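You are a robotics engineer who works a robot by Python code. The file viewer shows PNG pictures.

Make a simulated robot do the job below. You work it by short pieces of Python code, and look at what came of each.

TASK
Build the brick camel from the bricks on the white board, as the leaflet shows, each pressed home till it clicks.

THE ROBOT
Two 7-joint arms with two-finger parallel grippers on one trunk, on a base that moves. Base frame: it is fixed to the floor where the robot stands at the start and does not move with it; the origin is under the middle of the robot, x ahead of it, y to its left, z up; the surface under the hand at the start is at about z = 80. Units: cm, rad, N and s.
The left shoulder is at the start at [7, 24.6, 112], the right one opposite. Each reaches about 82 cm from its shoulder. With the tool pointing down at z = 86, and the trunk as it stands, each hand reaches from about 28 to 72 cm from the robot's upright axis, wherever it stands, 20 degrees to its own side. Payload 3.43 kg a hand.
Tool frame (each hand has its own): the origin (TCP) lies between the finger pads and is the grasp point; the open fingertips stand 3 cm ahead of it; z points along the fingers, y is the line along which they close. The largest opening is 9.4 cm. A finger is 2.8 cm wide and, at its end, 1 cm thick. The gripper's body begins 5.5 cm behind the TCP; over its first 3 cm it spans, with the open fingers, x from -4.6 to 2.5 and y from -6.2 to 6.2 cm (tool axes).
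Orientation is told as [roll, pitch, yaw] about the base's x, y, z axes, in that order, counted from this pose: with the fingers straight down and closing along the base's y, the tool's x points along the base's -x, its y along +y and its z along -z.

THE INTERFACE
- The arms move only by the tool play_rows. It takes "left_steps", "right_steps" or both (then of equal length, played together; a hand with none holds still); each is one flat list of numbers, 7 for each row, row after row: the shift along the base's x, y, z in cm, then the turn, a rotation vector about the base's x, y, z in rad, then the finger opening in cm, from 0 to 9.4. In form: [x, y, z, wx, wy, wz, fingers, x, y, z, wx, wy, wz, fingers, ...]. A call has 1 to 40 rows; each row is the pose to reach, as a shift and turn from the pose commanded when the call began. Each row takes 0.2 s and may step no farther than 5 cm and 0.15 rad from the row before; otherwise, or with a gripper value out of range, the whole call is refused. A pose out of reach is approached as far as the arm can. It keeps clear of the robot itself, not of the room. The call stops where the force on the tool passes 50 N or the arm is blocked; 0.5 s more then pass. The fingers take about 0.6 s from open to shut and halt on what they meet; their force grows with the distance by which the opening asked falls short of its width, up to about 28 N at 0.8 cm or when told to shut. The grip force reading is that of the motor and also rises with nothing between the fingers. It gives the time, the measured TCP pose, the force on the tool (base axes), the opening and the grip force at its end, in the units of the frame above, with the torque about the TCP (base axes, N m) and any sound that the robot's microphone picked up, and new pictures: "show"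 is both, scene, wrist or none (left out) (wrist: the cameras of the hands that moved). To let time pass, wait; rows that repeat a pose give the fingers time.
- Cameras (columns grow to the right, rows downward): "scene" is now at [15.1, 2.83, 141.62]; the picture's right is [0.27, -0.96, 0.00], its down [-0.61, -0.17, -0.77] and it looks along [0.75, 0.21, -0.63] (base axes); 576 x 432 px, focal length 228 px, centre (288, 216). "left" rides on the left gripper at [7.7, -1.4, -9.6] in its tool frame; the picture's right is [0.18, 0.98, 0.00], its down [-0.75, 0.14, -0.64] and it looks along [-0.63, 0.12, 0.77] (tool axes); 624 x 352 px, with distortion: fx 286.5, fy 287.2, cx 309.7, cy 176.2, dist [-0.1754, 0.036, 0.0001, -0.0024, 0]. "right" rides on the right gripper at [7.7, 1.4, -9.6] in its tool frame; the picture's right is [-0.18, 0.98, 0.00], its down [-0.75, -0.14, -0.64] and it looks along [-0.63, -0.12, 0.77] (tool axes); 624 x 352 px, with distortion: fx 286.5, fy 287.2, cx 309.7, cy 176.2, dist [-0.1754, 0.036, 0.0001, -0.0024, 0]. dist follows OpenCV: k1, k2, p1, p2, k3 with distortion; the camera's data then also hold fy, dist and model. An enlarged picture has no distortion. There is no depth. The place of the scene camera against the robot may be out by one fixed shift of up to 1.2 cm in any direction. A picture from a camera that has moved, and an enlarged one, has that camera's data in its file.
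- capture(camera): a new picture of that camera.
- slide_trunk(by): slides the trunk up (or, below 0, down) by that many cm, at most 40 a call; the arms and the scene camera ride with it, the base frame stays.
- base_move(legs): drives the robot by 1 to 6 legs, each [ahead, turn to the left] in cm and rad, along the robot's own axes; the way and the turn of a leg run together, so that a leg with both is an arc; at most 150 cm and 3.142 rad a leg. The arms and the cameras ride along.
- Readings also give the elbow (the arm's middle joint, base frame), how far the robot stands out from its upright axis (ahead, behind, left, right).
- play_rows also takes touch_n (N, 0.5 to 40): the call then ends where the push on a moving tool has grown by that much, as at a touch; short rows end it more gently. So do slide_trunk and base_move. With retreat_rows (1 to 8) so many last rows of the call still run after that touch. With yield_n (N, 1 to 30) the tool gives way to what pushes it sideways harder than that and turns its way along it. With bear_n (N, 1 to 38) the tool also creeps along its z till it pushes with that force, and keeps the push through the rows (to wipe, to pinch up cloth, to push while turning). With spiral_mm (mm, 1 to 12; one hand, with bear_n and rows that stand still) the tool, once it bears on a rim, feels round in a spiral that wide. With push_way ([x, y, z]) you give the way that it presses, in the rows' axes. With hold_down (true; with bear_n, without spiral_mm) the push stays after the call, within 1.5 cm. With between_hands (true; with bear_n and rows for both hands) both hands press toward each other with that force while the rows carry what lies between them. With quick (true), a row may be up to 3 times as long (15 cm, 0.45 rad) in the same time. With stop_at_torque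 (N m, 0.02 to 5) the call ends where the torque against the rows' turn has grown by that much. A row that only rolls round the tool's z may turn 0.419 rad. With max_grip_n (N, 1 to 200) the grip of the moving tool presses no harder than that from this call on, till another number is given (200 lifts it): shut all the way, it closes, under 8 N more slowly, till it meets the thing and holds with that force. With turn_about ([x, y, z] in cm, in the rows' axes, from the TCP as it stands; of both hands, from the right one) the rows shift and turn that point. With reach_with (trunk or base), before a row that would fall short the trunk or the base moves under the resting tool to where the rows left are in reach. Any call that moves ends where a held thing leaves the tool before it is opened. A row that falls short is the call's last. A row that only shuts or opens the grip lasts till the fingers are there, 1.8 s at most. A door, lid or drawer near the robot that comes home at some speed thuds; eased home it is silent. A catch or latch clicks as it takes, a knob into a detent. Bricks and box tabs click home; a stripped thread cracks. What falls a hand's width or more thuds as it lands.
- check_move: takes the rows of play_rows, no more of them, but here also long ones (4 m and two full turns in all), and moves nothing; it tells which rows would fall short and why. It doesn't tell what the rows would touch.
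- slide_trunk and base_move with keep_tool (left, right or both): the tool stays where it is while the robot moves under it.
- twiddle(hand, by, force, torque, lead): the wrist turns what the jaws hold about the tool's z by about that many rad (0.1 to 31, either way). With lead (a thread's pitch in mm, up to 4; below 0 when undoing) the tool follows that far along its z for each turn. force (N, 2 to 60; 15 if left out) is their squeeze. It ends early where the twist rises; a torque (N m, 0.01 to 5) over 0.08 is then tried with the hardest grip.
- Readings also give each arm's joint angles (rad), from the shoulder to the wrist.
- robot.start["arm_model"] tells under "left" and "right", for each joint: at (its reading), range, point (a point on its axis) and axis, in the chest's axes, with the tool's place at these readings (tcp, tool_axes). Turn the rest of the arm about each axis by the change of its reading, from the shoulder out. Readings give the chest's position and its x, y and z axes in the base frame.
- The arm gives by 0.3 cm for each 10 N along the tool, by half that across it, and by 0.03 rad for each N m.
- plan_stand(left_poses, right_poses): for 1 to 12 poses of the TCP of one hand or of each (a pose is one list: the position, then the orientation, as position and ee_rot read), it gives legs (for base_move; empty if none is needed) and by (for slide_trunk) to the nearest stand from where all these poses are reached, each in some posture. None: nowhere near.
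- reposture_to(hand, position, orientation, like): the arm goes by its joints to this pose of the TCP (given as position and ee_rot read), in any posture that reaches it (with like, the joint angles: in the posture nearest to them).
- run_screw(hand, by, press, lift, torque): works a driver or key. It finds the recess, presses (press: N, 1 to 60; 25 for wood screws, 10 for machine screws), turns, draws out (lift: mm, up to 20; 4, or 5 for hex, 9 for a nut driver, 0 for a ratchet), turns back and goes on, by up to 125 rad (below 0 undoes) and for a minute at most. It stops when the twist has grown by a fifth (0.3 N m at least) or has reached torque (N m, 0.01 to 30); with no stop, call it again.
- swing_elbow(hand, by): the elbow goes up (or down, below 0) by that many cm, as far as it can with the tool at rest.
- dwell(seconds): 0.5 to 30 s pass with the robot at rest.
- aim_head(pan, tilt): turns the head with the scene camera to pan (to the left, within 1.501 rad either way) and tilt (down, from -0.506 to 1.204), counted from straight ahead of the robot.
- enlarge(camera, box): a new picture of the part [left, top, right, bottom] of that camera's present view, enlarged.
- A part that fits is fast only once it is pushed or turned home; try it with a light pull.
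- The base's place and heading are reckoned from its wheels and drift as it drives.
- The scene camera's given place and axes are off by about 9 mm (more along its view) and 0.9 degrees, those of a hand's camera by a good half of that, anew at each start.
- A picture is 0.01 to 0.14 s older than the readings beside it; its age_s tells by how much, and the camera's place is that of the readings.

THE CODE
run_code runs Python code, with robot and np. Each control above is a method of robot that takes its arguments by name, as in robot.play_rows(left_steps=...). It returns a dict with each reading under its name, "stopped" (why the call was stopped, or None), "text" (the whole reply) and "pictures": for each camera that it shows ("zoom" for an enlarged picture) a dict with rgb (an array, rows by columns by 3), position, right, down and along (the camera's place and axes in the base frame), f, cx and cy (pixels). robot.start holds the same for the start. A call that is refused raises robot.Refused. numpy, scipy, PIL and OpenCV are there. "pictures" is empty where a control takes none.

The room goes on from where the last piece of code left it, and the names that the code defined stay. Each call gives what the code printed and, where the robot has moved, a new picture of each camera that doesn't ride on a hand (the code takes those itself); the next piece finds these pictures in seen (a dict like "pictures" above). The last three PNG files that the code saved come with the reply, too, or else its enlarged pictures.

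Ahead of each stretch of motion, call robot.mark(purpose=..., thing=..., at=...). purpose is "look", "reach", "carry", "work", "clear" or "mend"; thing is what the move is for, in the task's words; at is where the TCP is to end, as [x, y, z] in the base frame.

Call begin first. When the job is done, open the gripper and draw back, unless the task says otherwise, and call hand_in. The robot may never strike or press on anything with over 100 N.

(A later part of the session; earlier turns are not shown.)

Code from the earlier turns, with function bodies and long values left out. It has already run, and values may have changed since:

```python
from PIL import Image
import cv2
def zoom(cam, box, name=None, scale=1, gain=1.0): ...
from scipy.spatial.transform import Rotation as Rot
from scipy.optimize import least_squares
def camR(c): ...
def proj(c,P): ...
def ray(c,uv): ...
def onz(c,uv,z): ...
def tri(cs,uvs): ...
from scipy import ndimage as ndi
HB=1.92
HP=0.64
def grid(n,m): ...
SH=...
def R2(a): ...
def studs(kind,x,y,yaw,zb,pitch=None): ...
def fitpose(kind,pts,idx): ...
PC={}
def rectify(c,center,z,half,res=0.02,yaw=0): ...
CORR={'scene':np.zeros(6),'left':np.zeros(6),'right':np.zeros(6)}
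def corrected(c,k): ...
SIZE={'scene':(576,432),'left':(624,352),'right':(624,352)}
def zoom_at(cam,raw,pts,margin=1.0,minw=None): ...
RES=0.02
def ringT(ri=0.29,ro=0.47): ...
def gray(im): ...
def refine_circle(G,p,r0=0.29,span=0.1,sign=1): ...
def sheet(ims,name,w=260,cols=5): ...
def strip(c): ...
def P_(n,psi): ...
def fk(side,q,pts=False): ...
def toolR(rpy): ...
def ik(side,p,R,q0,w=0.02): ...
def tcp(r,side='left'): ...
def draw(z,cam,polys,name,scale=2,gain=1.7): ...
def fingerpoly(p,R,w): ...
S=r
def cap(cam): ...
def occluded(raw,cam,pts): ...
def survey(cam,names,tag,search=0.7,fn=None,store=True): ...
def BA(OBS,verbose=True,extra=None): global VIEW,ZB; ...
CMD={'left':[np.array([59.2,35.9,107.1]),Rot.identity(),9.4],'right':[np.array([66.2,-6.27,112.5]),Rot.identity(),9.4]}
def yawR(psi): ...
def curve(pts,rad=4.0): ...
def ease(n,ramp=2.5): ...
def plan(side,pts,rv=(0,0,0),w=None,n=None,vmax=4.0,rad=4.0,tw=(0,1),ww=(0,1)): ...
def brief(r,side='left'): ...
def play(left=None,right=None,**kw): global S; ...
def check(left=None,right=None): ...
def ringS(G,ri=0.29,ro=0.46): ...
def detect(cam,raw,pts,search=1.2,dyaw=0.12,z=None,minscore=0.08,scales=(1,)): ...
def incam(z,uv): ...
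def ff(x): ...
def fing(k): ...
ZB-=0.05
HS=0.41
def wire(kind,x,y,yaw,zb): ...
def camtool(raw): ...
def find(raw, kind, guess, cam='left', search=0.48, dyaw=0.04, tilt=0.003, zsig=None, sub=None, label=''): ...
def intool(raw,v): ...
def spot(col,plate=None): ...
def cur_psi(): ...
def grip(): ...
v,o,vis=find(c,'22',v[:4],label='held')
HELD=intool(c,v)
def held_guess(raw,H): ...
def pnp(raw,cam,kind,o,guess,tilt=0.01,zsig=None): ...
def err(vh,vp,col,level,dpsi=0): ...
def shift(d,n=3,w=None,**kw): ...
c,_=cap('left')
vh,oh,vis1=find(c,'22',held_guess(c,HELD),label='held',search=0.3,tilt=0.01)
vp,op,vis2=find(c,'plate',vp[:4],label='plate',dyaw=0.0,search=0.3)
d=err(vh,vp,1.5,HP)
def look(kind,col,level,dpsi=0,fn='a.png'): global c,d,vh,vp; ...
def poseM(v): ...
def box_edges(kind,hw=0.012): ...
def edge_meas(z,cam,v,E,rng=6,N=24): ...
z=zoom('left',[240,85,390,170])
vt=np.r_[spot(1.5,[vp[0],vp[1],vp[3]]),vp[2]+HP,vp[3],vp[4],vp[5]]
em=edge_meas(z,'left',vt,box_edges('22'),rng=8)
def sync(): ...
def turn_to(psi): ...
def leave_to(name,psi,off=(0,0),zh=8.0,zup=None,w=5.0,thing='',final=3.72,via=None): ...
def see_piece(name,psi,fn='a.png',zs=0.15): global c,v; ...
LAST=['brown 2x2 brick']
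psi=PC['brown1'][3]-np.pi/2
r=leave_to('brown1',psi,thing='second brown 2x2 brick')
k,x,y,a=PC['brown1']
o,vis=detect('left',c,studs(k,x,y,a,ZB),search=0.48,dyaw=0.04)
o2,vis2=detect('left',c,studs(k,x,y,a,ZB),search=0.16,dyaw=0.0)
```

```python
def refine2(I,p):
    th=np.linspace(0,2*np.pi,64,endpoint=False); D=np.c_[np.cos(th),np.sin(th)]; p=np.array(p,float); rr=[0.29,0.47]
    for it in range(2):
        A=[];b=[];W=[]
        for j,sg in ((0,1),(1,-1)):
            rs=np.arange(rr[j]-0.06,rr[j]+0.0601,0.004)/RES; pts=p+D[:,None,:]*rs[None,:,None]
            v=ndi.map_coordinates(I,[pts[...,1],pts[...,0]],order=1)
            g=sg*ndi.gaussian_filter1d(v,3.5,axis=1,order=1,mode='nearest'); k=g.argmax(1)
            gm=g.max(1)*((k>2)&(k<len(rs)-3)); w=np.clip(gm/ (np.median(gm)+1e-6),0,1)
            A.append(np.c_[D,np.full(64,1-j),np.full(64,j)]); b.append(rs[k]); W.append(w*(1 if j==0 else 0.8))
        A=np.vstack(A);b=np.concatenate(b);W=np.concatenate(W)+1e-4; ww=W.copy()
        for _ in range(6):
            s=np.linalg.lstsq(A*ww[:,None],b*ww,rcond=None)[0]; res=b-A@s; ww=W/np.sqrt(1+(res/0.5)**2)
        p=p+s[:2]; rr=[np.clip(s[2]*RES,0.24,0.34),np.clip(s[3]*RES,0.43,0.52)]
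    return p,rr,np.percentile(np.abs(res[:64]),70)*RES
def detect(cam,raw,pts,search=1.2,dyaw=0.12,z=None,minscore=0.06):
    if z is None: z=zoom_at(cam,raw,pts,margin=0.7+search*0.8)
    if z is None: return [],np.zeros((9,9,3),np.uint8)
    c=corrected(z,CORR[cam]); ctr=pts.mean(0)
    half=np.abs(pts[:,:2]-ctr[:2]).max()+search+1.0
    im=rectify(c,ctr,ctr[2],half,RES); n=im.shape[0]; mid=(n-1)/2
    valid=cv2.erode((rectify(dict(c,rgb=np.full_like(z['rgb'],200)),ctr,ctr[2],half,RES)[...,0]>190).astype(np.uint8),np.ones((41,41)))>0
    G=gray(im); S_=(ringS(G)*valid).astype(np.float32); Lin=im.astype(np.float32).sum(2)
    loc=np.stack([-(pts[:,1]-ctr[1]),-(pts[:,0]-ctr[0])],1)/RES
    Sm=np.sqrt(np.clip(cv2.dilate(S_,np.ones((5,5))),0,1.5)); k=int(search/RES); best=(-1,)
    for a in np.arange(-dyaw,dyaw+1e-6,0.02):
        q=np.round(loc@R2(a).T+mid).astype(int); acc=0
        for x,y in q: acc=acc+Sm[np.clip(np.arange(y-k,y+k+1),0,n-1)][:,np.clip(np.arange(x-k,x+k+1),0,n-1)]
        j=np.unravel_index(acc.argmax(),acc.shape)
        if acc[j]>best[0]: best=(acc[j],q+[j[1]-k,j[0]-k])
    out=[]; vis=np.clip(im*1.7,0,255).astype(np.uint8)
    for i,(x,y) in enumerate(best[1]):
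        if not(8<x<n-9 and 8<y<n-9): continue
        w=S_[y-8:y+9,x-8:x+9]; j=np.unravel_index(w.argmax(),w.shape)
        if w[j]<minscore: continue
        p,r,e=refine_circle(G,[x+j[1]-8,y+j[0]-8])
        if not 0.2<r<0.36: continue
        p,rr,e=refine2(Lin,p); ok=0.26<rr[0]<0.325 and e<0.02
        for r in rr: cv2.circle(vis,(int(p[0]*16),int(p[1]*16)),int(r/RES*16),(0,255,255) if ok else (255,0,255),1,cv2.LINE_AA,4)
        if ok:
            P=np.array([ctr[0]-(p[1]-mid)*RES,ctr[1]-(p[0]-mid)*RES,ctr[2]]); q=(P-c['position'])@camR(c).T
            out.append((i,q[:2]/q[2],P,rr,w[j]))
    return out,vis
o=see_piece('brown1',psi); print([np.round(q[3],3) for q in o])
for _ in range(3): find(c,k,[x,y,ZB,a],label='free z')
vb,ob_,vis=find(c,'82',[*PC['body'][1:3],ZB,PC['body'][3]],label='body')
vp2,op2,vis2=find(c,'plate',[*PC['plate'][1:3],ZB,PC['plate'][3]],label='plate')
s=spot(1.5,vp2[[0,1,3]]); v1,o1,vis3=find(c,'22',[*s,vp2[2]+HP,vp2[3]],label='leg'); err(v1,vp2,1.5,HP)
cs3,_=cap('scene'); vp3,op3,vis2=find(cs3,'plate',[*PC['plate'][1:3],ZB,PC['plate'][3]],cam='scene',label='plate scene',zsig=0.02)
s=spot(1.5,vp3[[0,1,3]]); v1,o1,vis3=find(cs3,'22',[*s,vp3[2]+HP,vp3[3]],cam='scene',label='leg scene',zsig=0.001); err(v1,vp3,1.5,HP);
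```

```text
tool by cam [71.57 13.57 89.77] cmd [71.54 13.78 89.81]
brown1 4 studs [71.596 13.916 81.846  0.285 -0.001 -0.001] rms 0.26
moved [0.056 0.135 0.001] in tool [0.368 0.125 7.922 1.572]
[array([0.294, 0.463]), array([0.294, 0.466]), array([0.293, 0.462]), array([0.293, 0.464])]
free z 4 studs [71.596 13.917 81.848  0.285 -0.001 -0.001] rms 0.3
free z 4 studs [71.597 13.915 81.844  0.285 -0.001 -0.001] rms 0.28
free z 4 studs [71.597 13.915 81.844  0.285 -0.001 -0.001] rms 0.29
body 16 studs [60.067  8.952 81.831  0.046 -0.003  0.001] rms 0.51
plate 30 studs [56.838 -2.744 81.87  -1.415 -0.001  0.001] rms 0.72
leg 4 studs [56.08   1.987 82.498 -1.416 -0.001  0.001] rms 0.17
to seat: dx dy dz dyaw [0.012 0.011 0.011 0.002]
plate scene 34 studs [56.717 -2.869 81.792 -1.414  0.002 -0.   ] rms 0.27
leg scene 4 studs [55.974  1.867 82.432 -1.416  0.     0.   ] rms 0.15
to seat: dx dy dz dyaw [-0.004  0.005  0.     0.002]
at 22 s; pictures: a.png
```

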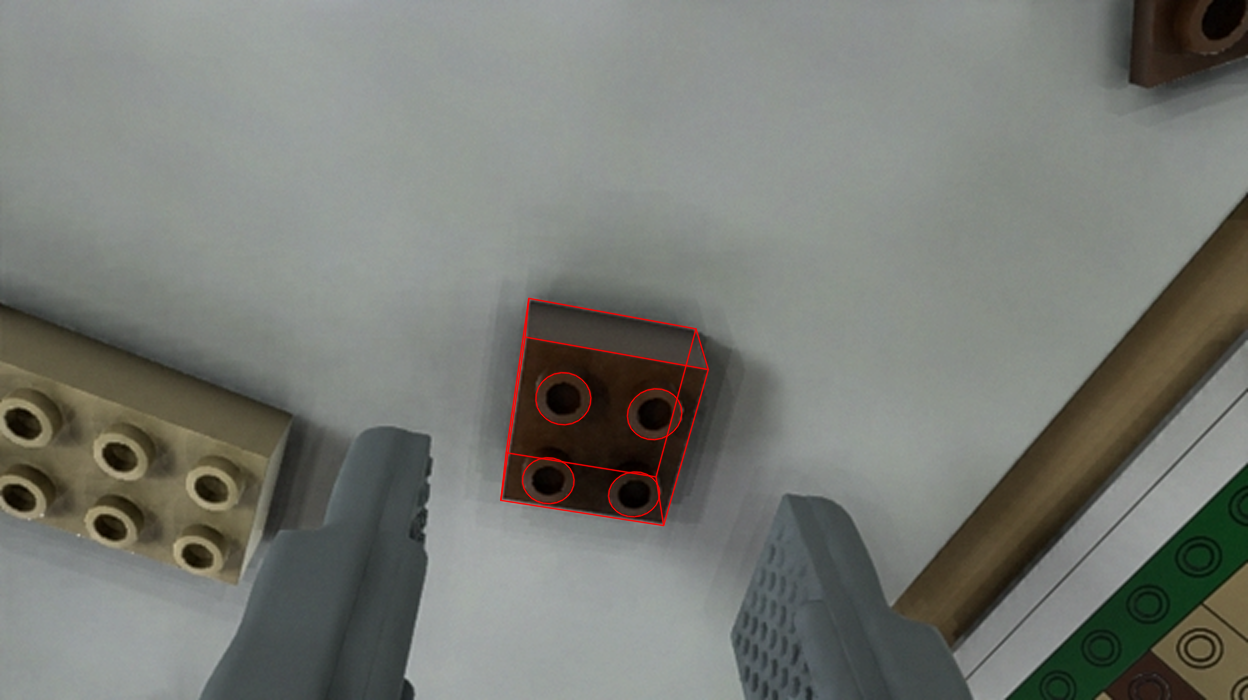

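```python
PC['plate'][1:4]=[56.78,-2.80,-1.4145]
def wrap(a): return (a+np.pi)%(2*np.pi)-np.pi
def take(kind,thing,psi_off,depth=3.72,off=(0,0),w=None):
    # from the hover picture (c, v): go down around the piece and shut
    global HELD,c
    p,R=camtool(c); psi_now=np.arctan2(-R[1,0],-R[0,0]); dpsi=wrap(v[3]-psi_off-psi_now)
    t=v[:3]+np.r_[R2(v[3]-psi_off)@np.array(off,float),depth]; dd=t-p; w=w or CMD['left'][2]
    n=4; u=np.array([.2,.55,.87,1]); ul=np.array([.6,.95,1,1])
    rows=np.c_[ul[:,None]*dd[:2],u*dd[2],np.zeros((n,2)),ul*dpsi,np.full(n,w)]
    play(rows)
    c1,_=cap('left'); vv=v.copy(); vv[3]-=psi_off
    v1,o,vis=find(c1,kind,v[:4],label='before grip',zsig=0.1)
    if v1 is None: Image.fromarray(c1['rgb']).save('a.png'); raise RuntimeError('not seen')
    h=intool(c1,v1); print('in tool',h.round(3))
    assert abs(h[0]-off[0])<0.35 and abs(h[1])<0.45 and abs(h[2]-depth)<0.25,'off'
    robot.mark(purpose="carry",thing=thing)
    r=grip(); assert 2.8<r['left_gripper_width']<3.3,'grip'
    HELD=h.copy(); HELD[1]=-0.03; HELD[3]=wrap(h[3]-psi_off)
    c,_=cap('left'); g=held_guess(c,HELD)
    if kind in('slope','12p','32','82','42p'): g[3]+=psi_off
    v2,o,vis=find(c,kind,g,label='gripped',search=0.3,tilt=0.01)
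    if v2 is not None: HELD=intool(c,v2); print('held in tool',HELD.round(3))
    LAST[0]=thing
def carry(col,level,thing,psi=None,hover=1.5,zup=None,clear=4.5):
    pl=PC['plate'][1:4]; psi=pl[2] if psi is None else psi; p0=CMD['left'][0]
    s=spot(col)+R2(psi)@np.array([HELD[0],-HELD[1]])    # tool x is minus the heading
    zs=ZB+level+HELD[2]; zup=zup or max(ZB+11,zs+clear)
    pts=[[p0[0],p0[1],zup],[s[0],s[1],zup],[s[0],s[1],zs+hover]]
    L_=curve([p0]+pts)[1][-1]; dpsi=psi-cur_psi()
    rv=turn_to(psi) if abs(dpsi)<3 else np.array([0,0,dpsi])
    rows=plan('left',pts,rv,0,tw=(min(0.25,3.5/L_),1-min(0.2,2/L_)))
    robot.mark(purpose="carry",thing=thing,at=[float(s[0]),float(s[1]),float(zs)])
    return rows
def look(kind,col,level,dpsi=0,fn='a.png',sub=None):
    global c,vh,vp,d,oh,op
    c,_=cap('left'); print('tool by cam',camtool(c)[0].round(2),'cmd',CMD['left'][0].round(2))
    vh,oh,vis1=find(c,kind,held_guess(c,HELD),label='held',search=0.3,tilt=0.006,sub=sub); print('in tool',intool(c,vh).round(3))
    vp,op,vis2=find(c,'plate',[*PC['plate'][1:3],ZB,PC['plate'][3]],label='plate',dyaw=0.02,search=0.48)
    d=err(vh,vp,col,level,dpsi)
    z=zoom('left',[150,10,490,202]); s=spot(col,vp[[0,1,3]])
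    draw(z,'left',wire(kind,vh[0],vh[1],vh[3],vh[2])+wire('plate',vp[0],vp[1],vp[3],vp[2])[:6],fn); sheet([vis1,vis2],'b.png',500,2)
take('22','second brown 2x2 brick',np.pi/2)
rows=carry(6.5,HP,'second brown 2x2 brick'); check(rows)
r=play(rows)
look('22',6.5,HP)
```

```text
t 23.5 stop None | pos [71.73, 14.09, 85.6] rot [0.002, -0.004, -1.289] F [0.1, -0.4, -1.1] M [0.0, 0.0, -0.02] w 5.03 gf 0.0
  > left joints allow a turn about the tool's z of: [2.967, -2.443]
before grip 4 studs [71.568 13.918 81.823  0.283 -0.002 -0.   ] rms 0.43
in tool [-0.117 -0.067  3.831  1.571]
t 24.1 stop None | pos [71.71, 14.09, 85.57] rot [0.002, -0.004, -1.289] F [1.0, 0.0, 0.3] M [-0.04, -0.02, -0.01] w 3.04 gf 27.9
  > left joints allow a turn about the tool's z of: [2.967, -2.443]
gripped 4 studs [71.591 13.907 81.815 -1.289 -0.008  0.002] rms 0.53
held in tool [-0.139 -0.038  3.807 -0.001]
every row is in reach
t 26.8 stop None | pos [57.29, -5.87, 87.93] rot [0.0, -0.001, -1.409] F [-0.4, 0.2, -0.8] M [0.0, -0.02, 0.01] w 3.04 gf 27.6
  > left joints allow a turn about the tool's z of: [3.491, -0.175]
tool by cam [57.23 -5.87 88.  ] cmd [57.29 -5.82 87.76]
held 4 studs [57.235 -6.042 84.189 -1.411 -0.007 -0.003] rms 0.32
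in tool [-0.151 -0.028  3.809  0.   ]
plate 15 studs [56.874 -2.736 81.858 -1.415  0.002 -0.001] rms 1.44
to seat: dx dy dz dyaw [ 0.135  0.145 -1.691 -0.004]
at 27 s; pictures: scene, a.png, b.png
```

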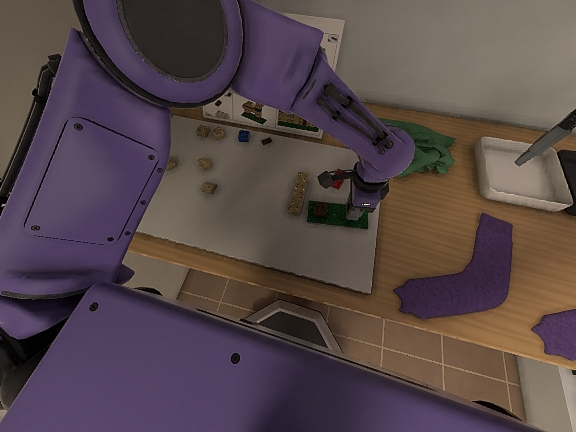

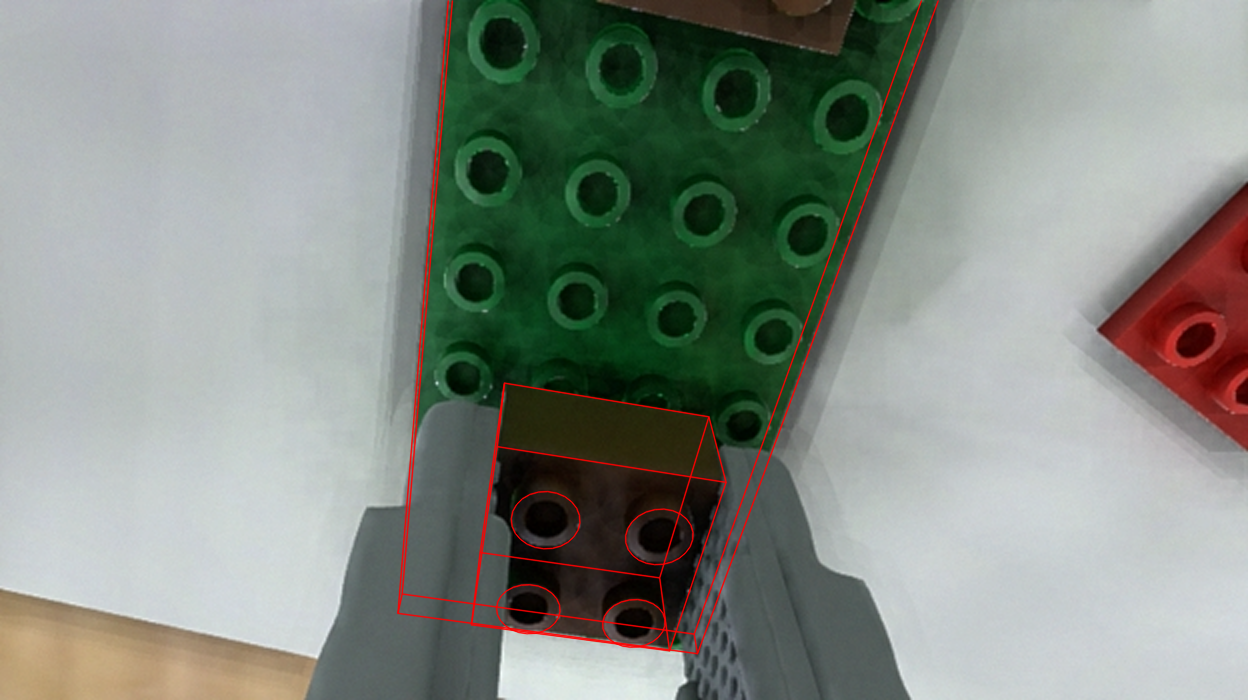

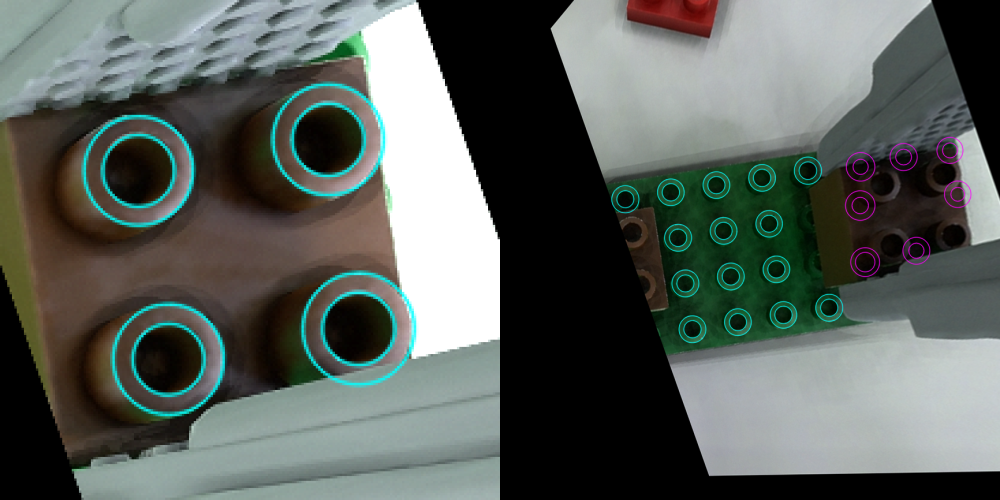

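```python
r=shift(d+[0,0,HS+0.12,0])
look('22',6.5,HP)
```

```text
t 27.8 stop None | pos [57.52, -5.72, 86.72] rot [0.001, 0.0, -1.42] F [-0.9, -0.1, -0.6] M [0.01, 0.01, -0.02] w 3.04 gf 28.2
  > left joints allow a turn about the tool's z of: [3.491, -0.349]
tool by cam [57.33 -5.86 86.75] cmd [57.43 -5.67 86.6 ]
held 4 studs [57.329 -6.027 82.921 -1.419 -0.005  0.001] rms 0.19
in tool [-0.16  -0.028  3.826  0.   ]
plate 15 studs [56.754 -2.857 81.865 -1.415 -0.     0.001] rms 1.73
to seat: dx dy dz dyaw [-0.078  0.009 -0.416  0.005]
at 28 s; pictures: scene, a.png, b.png
```

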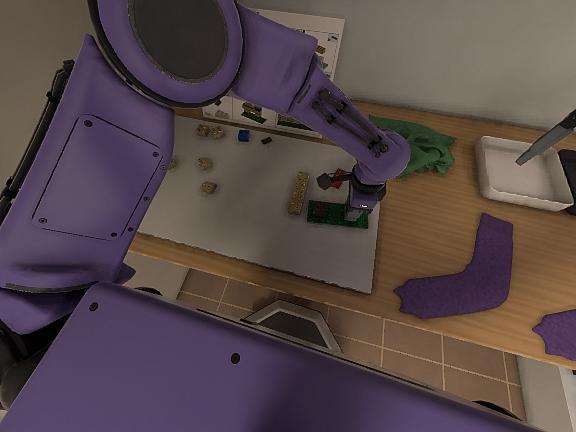

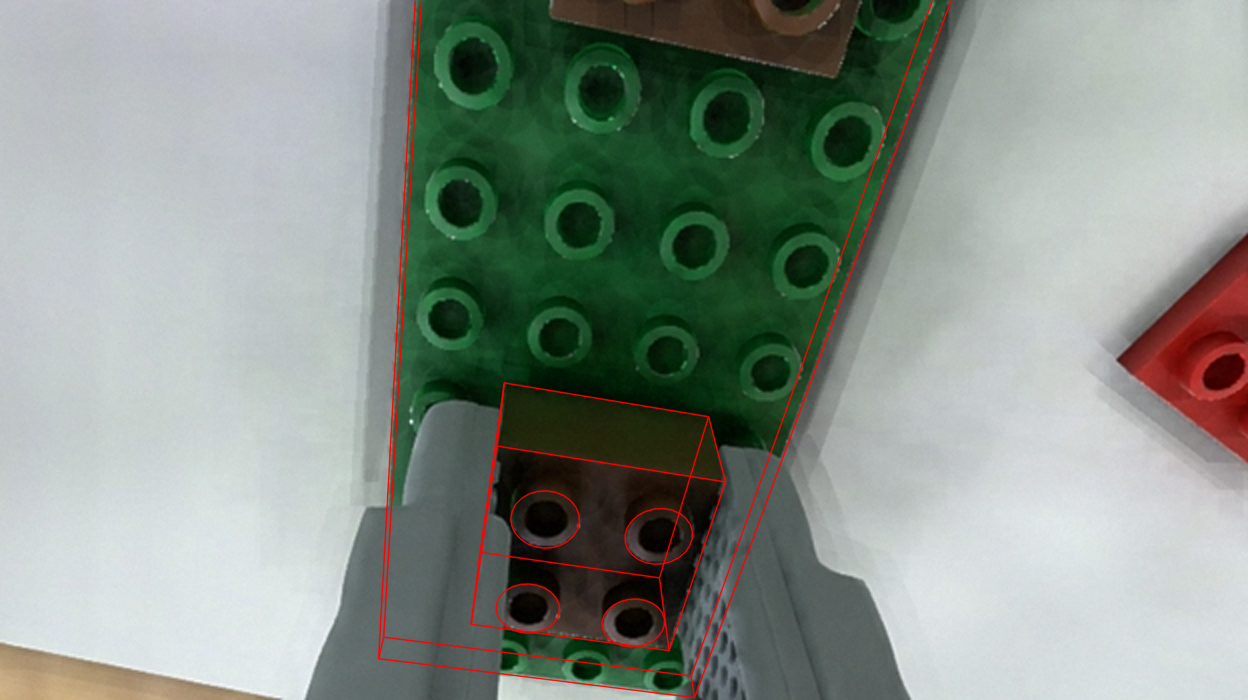

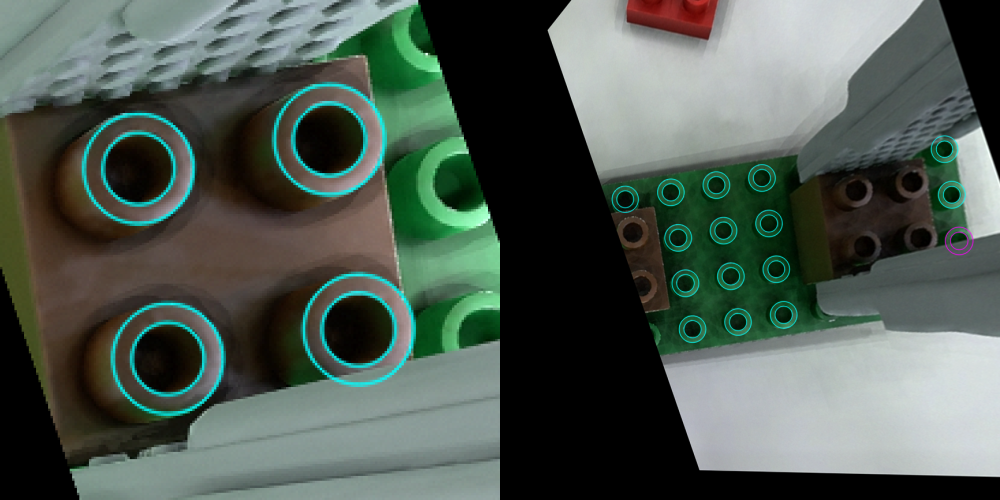

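```python
def press(thing,n=25,sp=2):
    robot.mark(purpose="work",thing=thing,at=[float(q) for q in CMD['left'][0]-[0,0,0.5]])
    r=play(np.zeros((3,7)),bear_n=n,spiral_mm=sp); sync(); return r
r=press('second brown 2x2 brick')
look('22',6.5,HP)
```

```text
t 33.6 stop stopped in row 3 (left hand): it sank and bears again, or is held from two sides; the commanded pose is now the measured one | pos [57.37, -5.7, 86.23] rot [0.005, -0.007, -1.418] F [-2.0, 2.3, 4.1] M [-0.03, 0.06, -0.06] w 3.04 gf 27.9
  > left joints allow a turn about the tool's z of: [3.491, -0.349]
  > the left tool went since the first touch: [-0.16, 0.02, -0.43]
  > heard: click
  > stopped in row 3 (left hand): it sank and bears again, or is held from two sides; the commanded pose is now the measured one
tool by cam [57.3 -5.7 86.2] cmd [57.37 -5.7  86.23]
held 4 studs [57.314 -5.895 82.37  -1.421 -0.008 -0.   ] rms 0.37
in tool [-0.174 -0.039  3.827 -0.004]
plate 14 studs [56.827 -2.666 81.782 -1.418  0.004 -0.002] rms 2.23
to seat: dx dy dz dyaw [-0.     0.066  0.052  0.003]
at 34 s; pictures: scene, a.png, b.png
```

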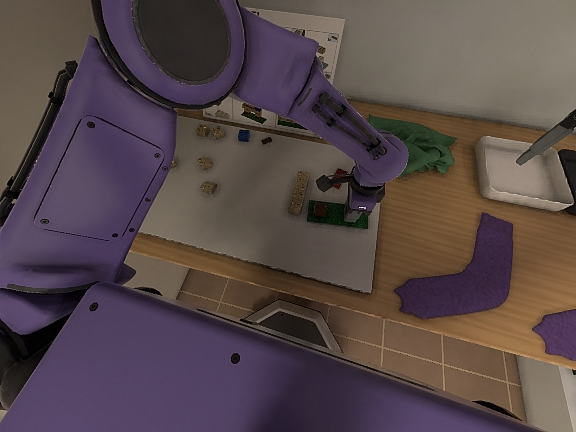

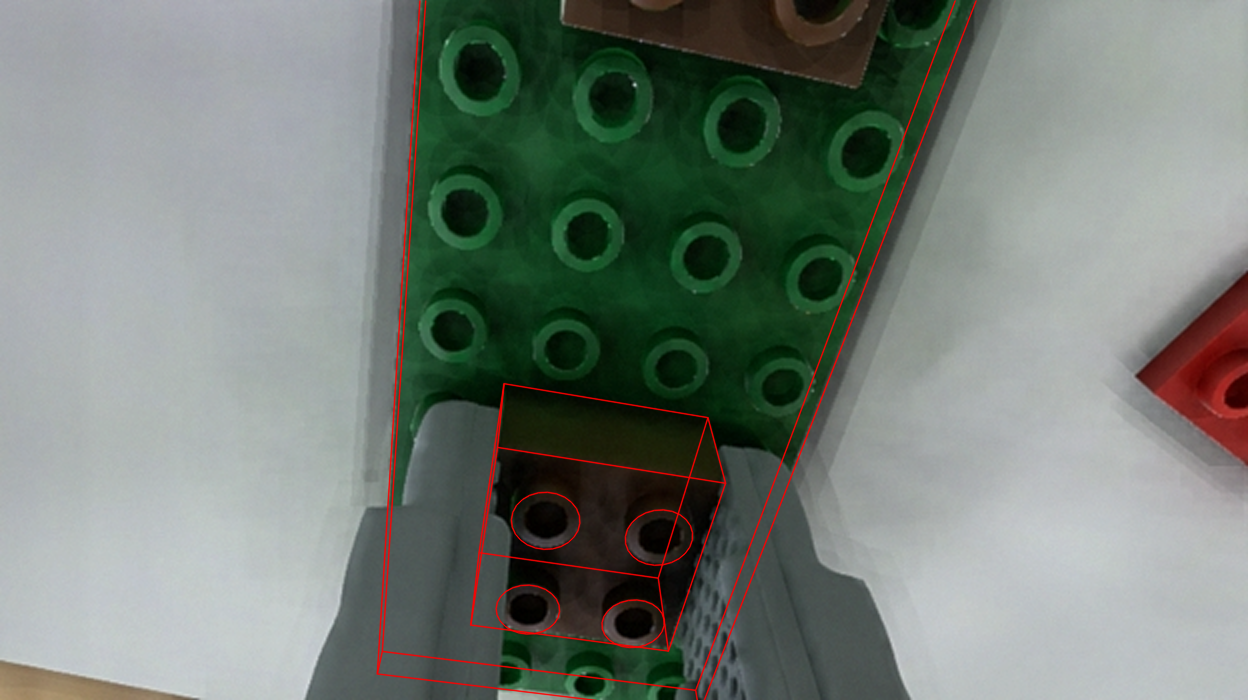

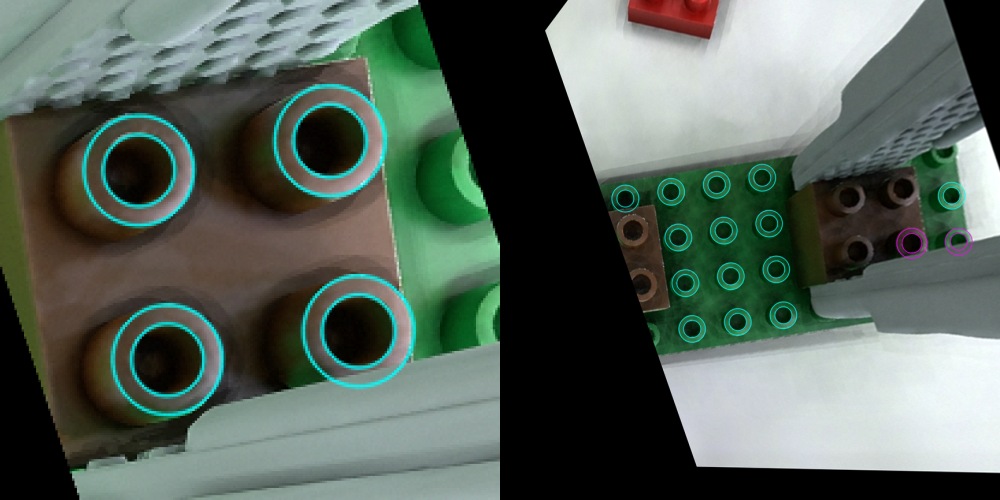

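```python
PC['plate'][1:4]=[56.80,-2.72,-1.416]
ASM=[('plate',4.5,0,0),('22',1.5,HP,0),('22',6.5,HP,0)]   # kind, centre column, level of underside, yaw
def asm_studs():
    out=[]
    for j,(k,col,lv,a) in enumerate(ASM):
        for s in studs(k,(col-4.5)*1.6,0,a,lv):
            cov=any(abs(l2-(s[2]-HS))<0.05 and abs(s[0]-(c2-4.5)*1.6)<SH[k2][2]*0.8 and abs(s[1])<SH[k2][3]*0.8 for k2,c2,l2,a2 in ASM)
            if not cov: out.append((j,s))
    return out
def hit(o,P,lo,hi):
    d=P-o; d=np.where(np.abs(d)<1e-9,1e-9,d); t1=(lo-o)/d; t2=(hi-o)/d
    tn=np.minimum(t1,t2).max(-1); tf=np.maximum(t1,t2).min(-1); return (tn<tf)&(tn<0.995)&(tf>0)
def find_asm(raw,cam='left',held=None,w=3.1,search=0.48,quiet=False,tilt=0.003):
    x,y,a=PC['plate'][1:4]; v=np.array([x,y,ZB,a,0,0]); cc=corrected(raw,CORR[cam]); A=asm_studs()
    J=np.array([j for j,s in A]); G=np.array([s for j,s in A]); W_,H_=SIZE[cam]; rim=np.array([[0,0,0],[.35,0,0],[-.35,0,0],[0,.35,0],[0,-.35,0]])
    for it in range(2):
        M=poseM(v); Pw=G@M.T+v[:3]; uv=proj(cc,Pw); ok=(uv[:,0]>8)&(uv[:,0]<W_-8)&(uv[:,1]>8)&(uv[:,1]<H_-8)&(((Pw-cc['position'])@cc['along'])>3)
        ol=(cc['position']-v[:3])@M
        for k,col,lv,a_ in ASM:
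            _,h,n,m=SH[k]; cx=(col-4.5)*1.6
            ok&=~hit(ol,G[:,None]+rim,np.array([cx-n*.8,-m*.8,lv]),np.array([cx+n*.8,m*.8,lv+h+0.2])).any(1)
        if cam=='left':
            p,R=camtool(raw); ot=(cc['position']-p)@R; Pt=(Pw[:,None]+rim-p)@R
            boxes=[([-1.45,w/2,-6],[1.45,w/2+1.1,3]),([-1.45,-w/2-1.1,-6],[1.45,-w/2,3]),([-1.45,w/2,-6],[1.45,w/2+1.9,1.2]),([-1.45,-w/2-1.9,-6],[1.45,-w/2,1.2]),([-4.6,-6.2,-12],[2.5,6.2,-5.3])]
            if held: _,h,n,m=SH[held]; boxes.append(([HELD[0]-n*.8,-1.6,HELD[2]-h-0.3],[HELD[0]+n*.8,1.6,HELD[2]]))
            for lo,hi in boxes: ok&=~hit(ot,Pt,np.array(lo),np.array(hi)).any(1)
        idx=[];obs=[];V=[]
        for j in sorted(set(J[ok])):
            ii=np.where(ok&(J==j))[0]
            groups=[ii] if (len(ii)<=8 or it==0) else [g for g in (ii[G[ii,0]<np.median(G[ii,0])],ii[G[ii,0]>=np.median(G[ii,0])]) if len(g)]
            for g in groups:
                o,vis=detect(cam,raw,Pw[g],search=search if it==0 else 0.12,dyaw=0); V.append(vis)
                idx+=[g[q[0]] for q in o]; obs+=[q[1] for q in o]
        idx=np.array(idx); obs=np.array(obs); keep=np.ones(len(idx),bool)
        def res(u):
            q=(G[idx]@poseM(u).T+u[:3]-cc['position'])@camR(cc).T; return (q[:,:2]/q[:,2:]-obs)/0.0002
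        for _ in range(3):
            s=least_squares(lambda u:np.r_[res(u)[keep].ravel(),u[4:]/tilt,(u[2]-ZB)/0.15],v,loss='soft_l1',f_scale=1.5); v=s.x
            e=np.linalg.norm(res(v),axis=1); keep=e<max(3,3*np.median(e))
    if not quiet: print('model',keep.sum(),'/',ok.sum(),'studs',v.round(3),'rms',np.sqrt((res(v)[keep]**2).mean()).round(2),{int(j):(int((J[idx]==j).sum()),round(float(np.median(e[J[idx]==j])),1)) for j in set(J[idx])})
    return v,V
BIAS=np.array([-0.066,0,0.054])   # in the plate's axes, read off the two seated bricks
def look(kind,col,level,dpsi=0,fn='a.png',sub=None):
    global c,vh,vp,d,oh
    c,_=cap('left'); print('tool by cam',camtool(c)[0].round(2),'cmd',CMD['left'][0].round(2))
    vh,oh,vis1=find(c,kind,held_guess(c,HELD),label='held',search=0.3,tilt=0.005,sub=sub,zsig=0.05 if len(SH[kind][0])==2 else None); print('in tool',intool(c,vh).round(3))
    vp,V=find_asm(c,held=kind)
    t=poseM(vp)@[(col-4.5)*1.6,0,level]+vp[:3]
    d=np.r_[t-vh[:3],wrap(vp[3]+dpsi-vh[3])]; print('raw to seat',d.round(3))
    d[:3]-=BIASK*(camtool(c)[1]@[0.066,0,-0.054]); print('to seat',d.round(3))
    z=zoom('left',[150,10,490,202])
    draw(z,'left',wire(kind,vh[0],vh[1],vh[3],vh[2])+wire('plate',vp[0],vp[1],vp[3],vp[2])[:6],fn); sheet([vis1]+V[-3:],'b.png',320,4)
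BIASK=1
psi=PC['tanC'][3]-np.pi/2
r=leave_to('tanC',psi,thing='tan 2x2 brick'); print(r['left_joint angles'])
o=see_piece('tanC',psi)
cs3,_=cap('scene'); vs,V=find_asm(cs3,'scene')
zoom('scene',[285,165,385,240],'b.png',2,1.8);
```

```text
t 34.1 stop None | pos [57.46, -5.71, 86.02] rot [0.003, -0.007, -1.419] F [-0.1, 0.0, 0.0] M [-0.02, -0.01, -0.03] w 5.05 gf 0.0
  > left joints allow a turn about the tool's z of: [3.491, -0.349]
t 38.1 stop None | pos [59.12, 49.15, 89.81] rot [-0.002, 0.004, -0.729] F [0.9, -0.5, -0.2] M [-0.02, -0.02, -0.03] w 5.05 gf 0.1
  > left joints allow a turn about the tool's z of: [2.967, -4.538]
[2.656, 0.785, -0.173, 1.676, -0.482, -1.044, -0.51]
tool by cam [59.24 49.1  89.89] cmd [58.99 49.05 89.81]
tanC 4 studs [59.075 49.1   81.865  0.847  0.     0.   ] rms 0.22
moved [0.088 0.053 0.002] in tool [ 0.104 -0.101  8.028  1.575]
model 34 / 34 studs [56.699 -2.835 81.751 -1.419  0.001 -0.001] rms 0.24 {0: (26, 0.3), 1: (4, 0.3), 2: (4, 0.3)}
at 38 s; pictures: scene, a.png, b.png
```

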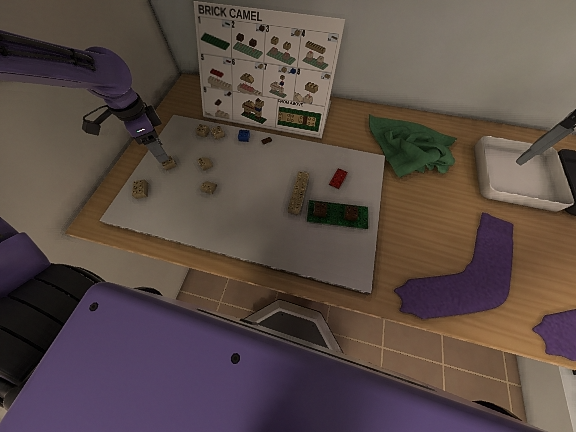

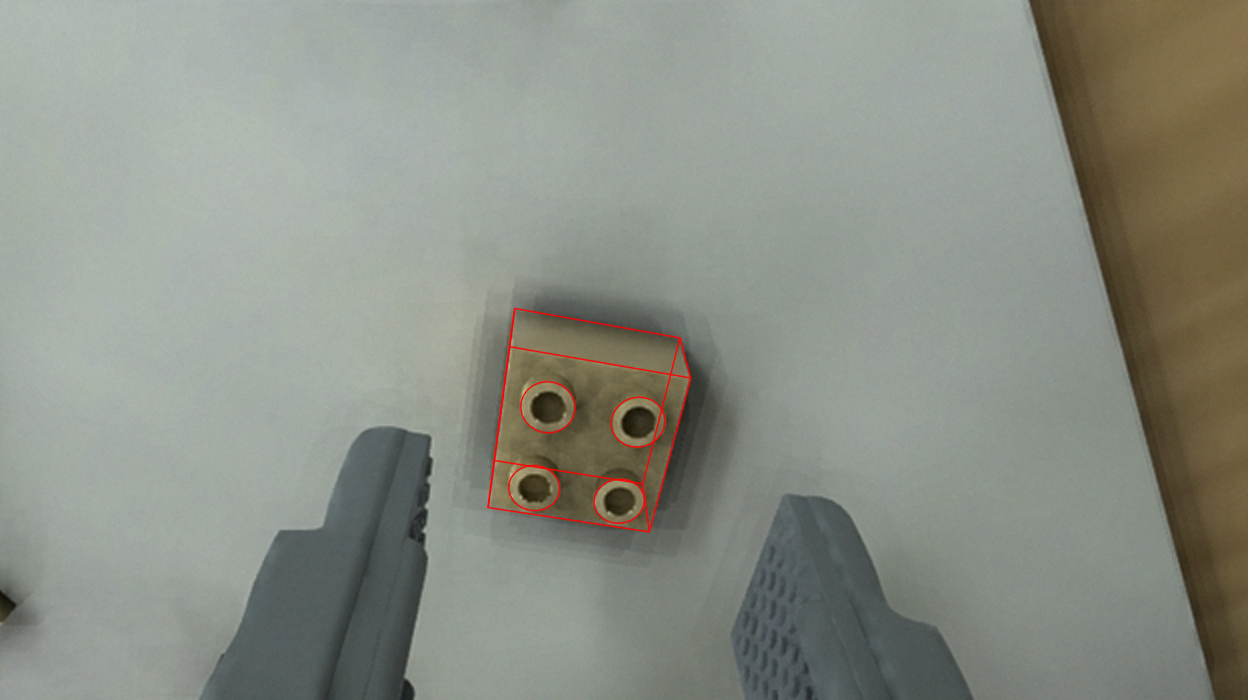

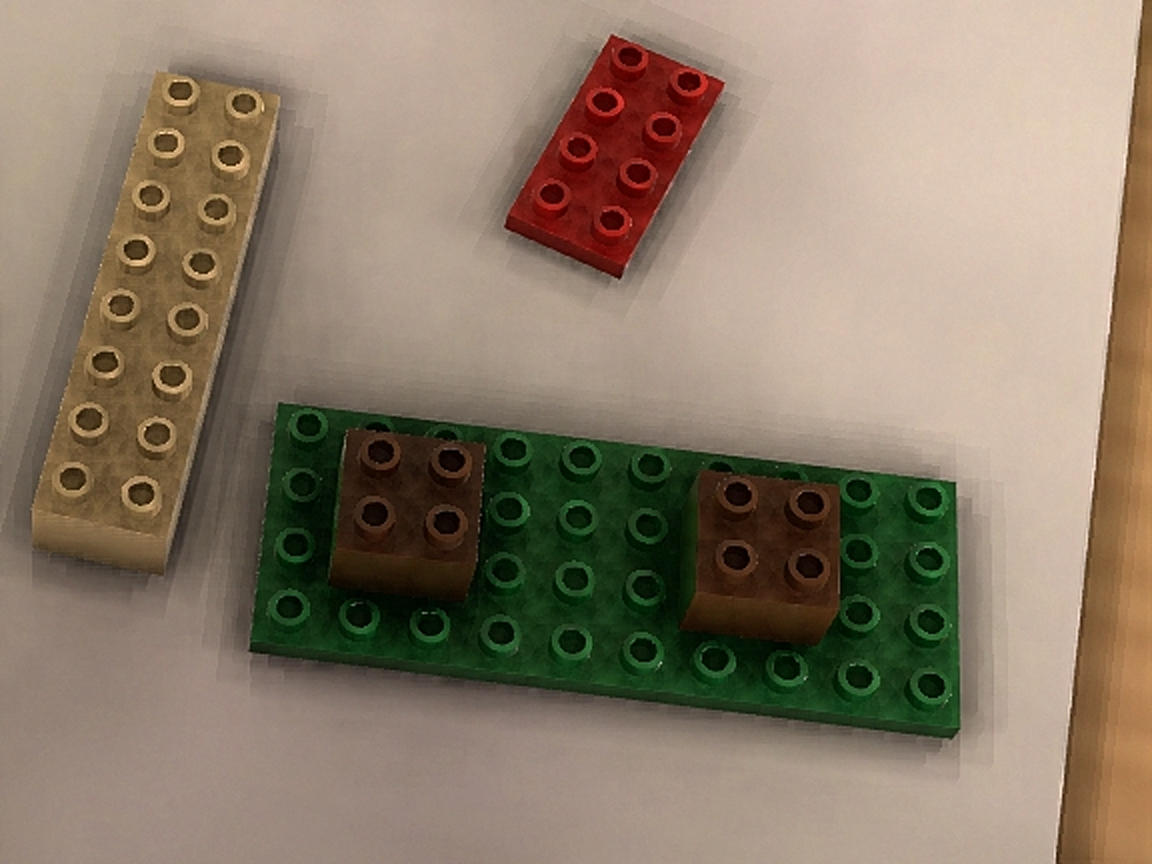

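```python
PC['plate'][1:4]=[56.80,-2.74,-1.418]
take('22','tan 2x2 brick',np.pi/2,depth=3.5)
rows=carry(6.5,HP+HB,'tan 2x2 brick',hover=1.3); check(rows)
r=play(rows)
look('22',6.5,HP+HB)
```

```text
t 39.4 stop None | pos [58.92, 49.0, 85.1] rot [0.001, 0.004, -0.725] F [-0.4, 0.6, -0.9] M [0.05, 0.02, 0.01] w 5.05 gf 0.0
  > left joints allow a turn about the tool's z of: [2.793, -4.538]
before grip 4 studs [59.123 49.137 81.875  0.847 -0.002 -0.001] rms 0.26
in tool [0.01  0.124 3.372 1.567]
t 40.3 stop None | pos [58.96, 49.03, 85.13] rot [0.001, 0.004, -0.725] F [-0.1, -0.3, 0.8] M [0.0, -0.01, 0.0] w 3.09 gf 27.8
  > left joints allow a turn about the tool's z of: [2.793, -4.538]
gripped 4 studs [59.083 48.981 81.979 -0.727 -0.01  -0.009] rms 0.35
held in tool [-0.049 -0.035  3.219 -0.008]
every row is in reach
t 44.7 stop None | pos [57.44, -5.65, 88.77] rot [-0.004, -0.003, -1.419] F [0.7, 0.1, -0.7] M [-0.02, 0.01, 0.01] w 3.09 gf 28.0
  > left joints allow a turn about the tool's z of: [3.491, -0.349]
tool by cam [57.23 -5.79 88.83] cmd [57.31 -5.85 88.89]
held 3 studs [57.192 -5.916 85.599 -1.426 -0.041  0.008] rms 1.38
in tool [-0.11  -0.049  3.231 -0.007]
model 12 / 13 studs [56.767 -2.697 81.81  -1.419  0.005 -0.   ] rms 1.1 {0: (13, 1.5)}
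raw to seat [ 0.058  0.043 -1.245  0.007]
to seat [ 0.068 -0.022 -1.299  0.007]
at 45 s; pictures: scene, a.png, b.png
```

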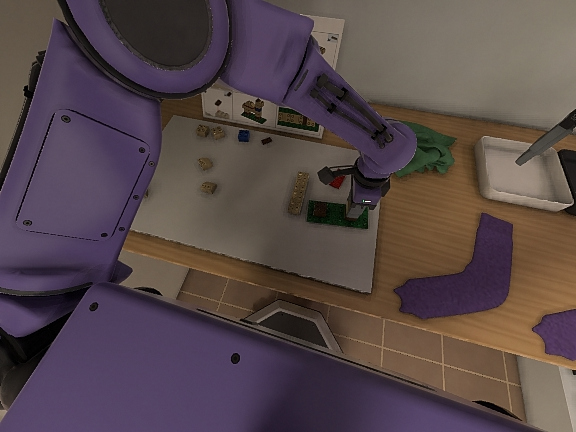

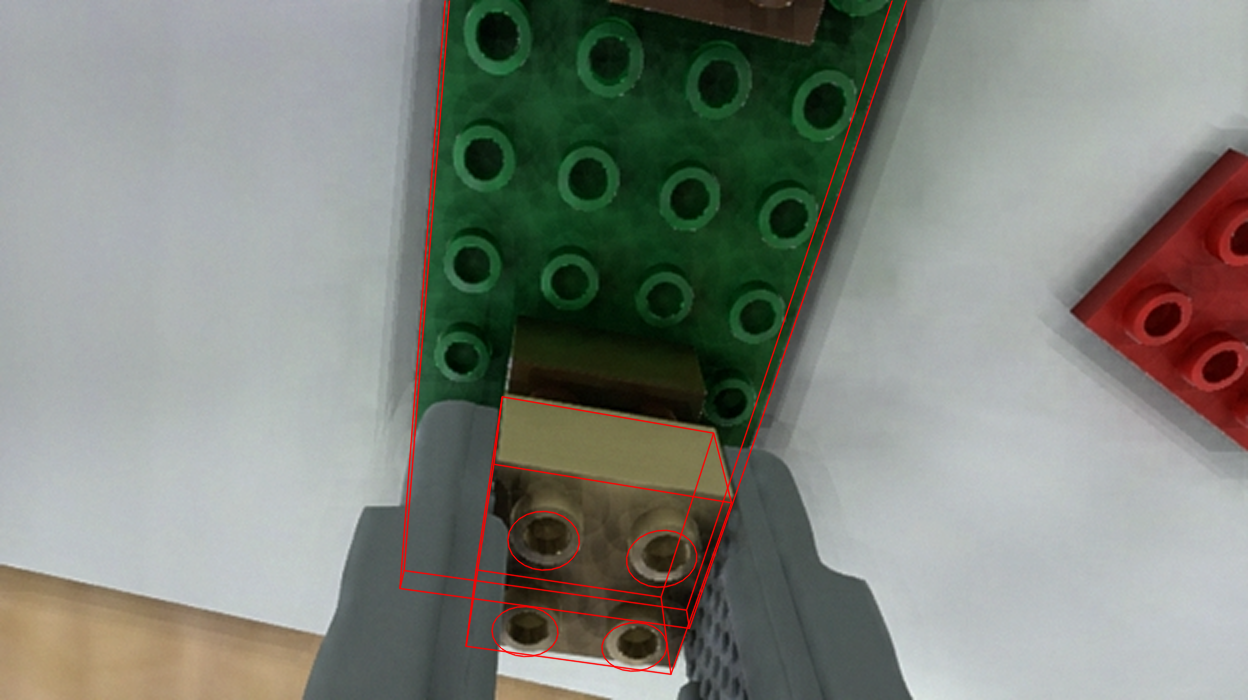

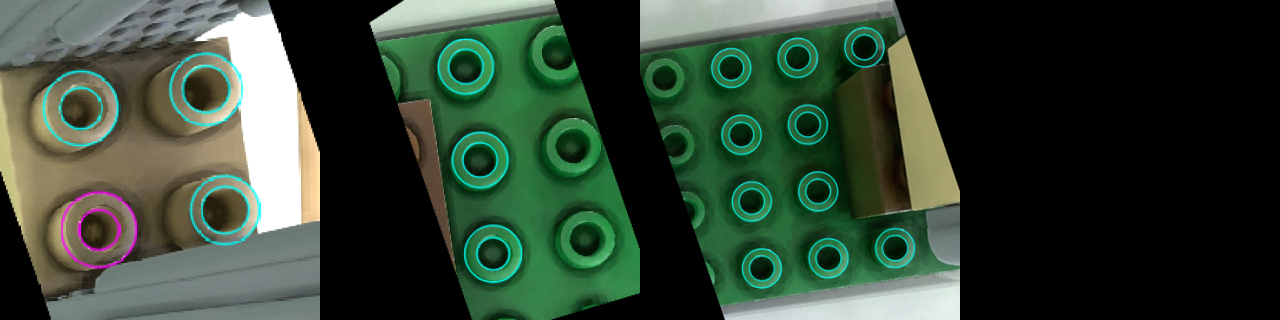

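```python
g=held_guess(c,HELD); print(g, vh)
z=zoom('left',[240,100,390,205])
draw(z,'left',wire('22',g[0],g[1],g[3],g[2]),'a.png',gain=1.5)
Image.fromarray(cv2.resize(np.clip(z['rgb']*1.5,0,255).astype(np.uint8),None,fx=2,fy=2,interpolation=cv2.INTER_CUBIC)).save('b.png')
```

```text
[57.19734769 -5.8543575  85.61027716 -1.42677848] [57.19236192 -5.91596095 85.59879322 -1.42613409 -0.0412652   0.00812963]
at 45 s; pictures: a.png, b.png
```

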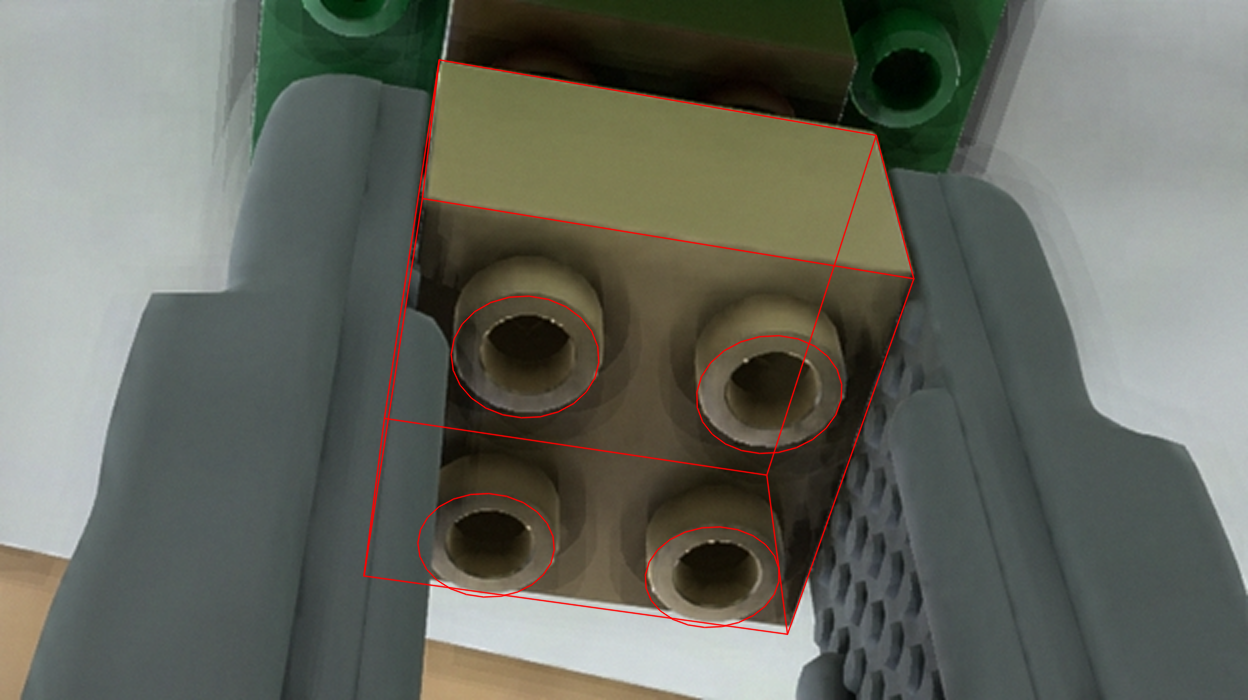

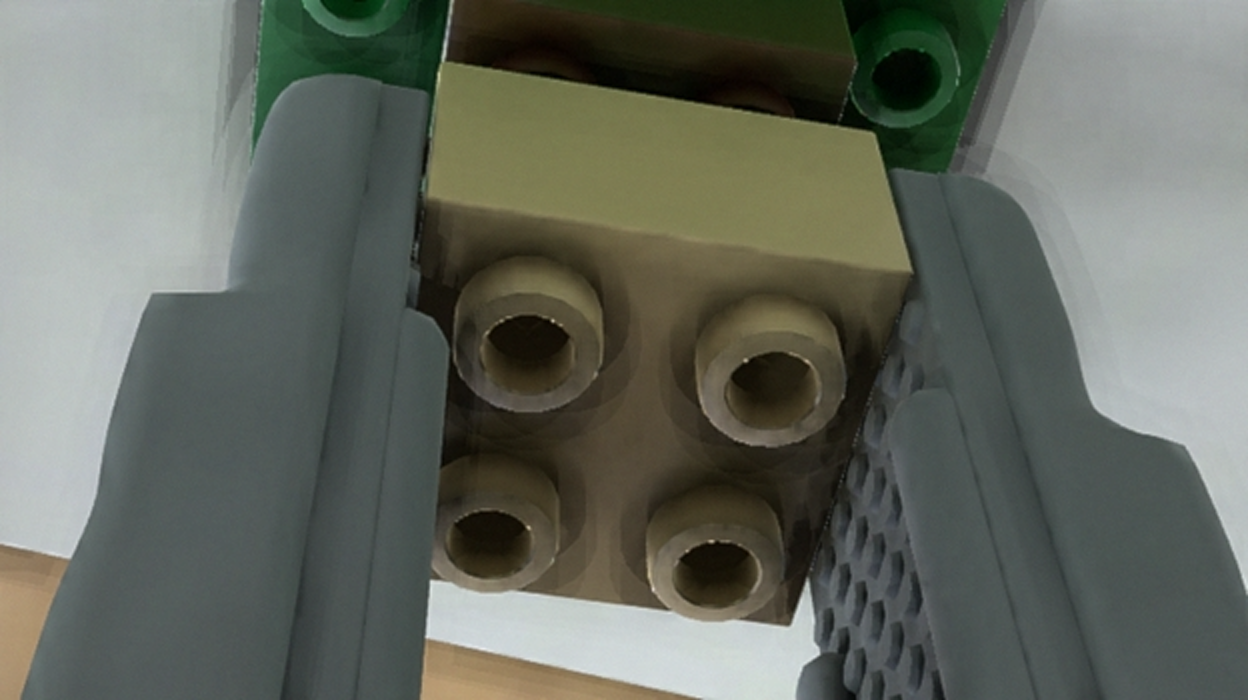

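```python
def look(kind,col,level,dpsi=0,fn='a.png',sub=None):
    global c,vh,vp,d,oh,HELD
    c,_=cap('left'); print('tool by cam',camtool(c)[0].round(2),'cmd',CMD['left'][0].round(2))
    g=held_guess(c,HELD); ns=len(SH[kind][0]) if sub is None else len(sub)
    vh,oh,vis1=find(c,kind,g,label='held',search=0.3,tilt=0.005,sub=sub,zsig=0.03 if ns==2 else None)
    if vh is not None: print('in tool',intool(c,vh).round(3),'was',HELD.round(3))
    if vh is None or len(oh)<min(ns,4) or np.abs(vh[4:]).max()>0.02: vh=np.r_[g,0,0]; print('using the pose from the grip')
    vp,V=find_asm(c,held=kind)
    t=poseM(vp)@[(col-4.5)*1.6,0,level]+vp[:3]
    d=np.r_[t-vh[:3],wrap(vp[3]+dpsi-vh[3])]; print('raw to seat',d.round(3))
    d[:3]-=BIASK*(camtool(c)[1]@[0.066,0,-0.054]); print('to seat',d.round(3))
    z=zoom('left',[150,10,490,202])
    draw(z,'left',wire(kind,vh[0],vh[1],vh[3],vh[2])+wire('plate',vp[0],vp[1],vp[3],vp[2])[:6],fn); sheet([vis1]+V[-3:],'b.png',320,4)
BIASK=0.7
r=shift(np.array([0.06,-0.065,-1.3+HS+0.15,0.007]))
look('22',6.5,HP+HB)
```

```text
t 45.6 stop None | pos [57.59, -5.73, 88.09] rot [-0.004, 0.0, -1.41] F [-0.2, -0.8, -0.7] M [-0.03, 0.0, 0.03] w 3.09 gf 27.7
  > left joints allow a turn about the tool's z of: [3.491, -0.349]
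tool by cam [57.32 -5.85 88.18] cmd [57.37 -5.91 88.15]
held 2 studs [57.315 -5.922 84.917 -1.405  0.     0.   ] rms 0.0
in tool [-0.065 -0.015  3.26   0.004] was [-0.049 -0.035  3.219 -0.008]
using the pose from the grip
model 11 / 12 studs [56.731 -2.671 81.913 -1.418  0.002  0.002] rms 1.06 {0: (12, 1.2)}
raw to seat [-0.072  0.07  -0.493 -0.002]
to seat [-0.064  0.024 -0.531 -0.002]
at 46 s; pictures: scene, a.png, b.png
```

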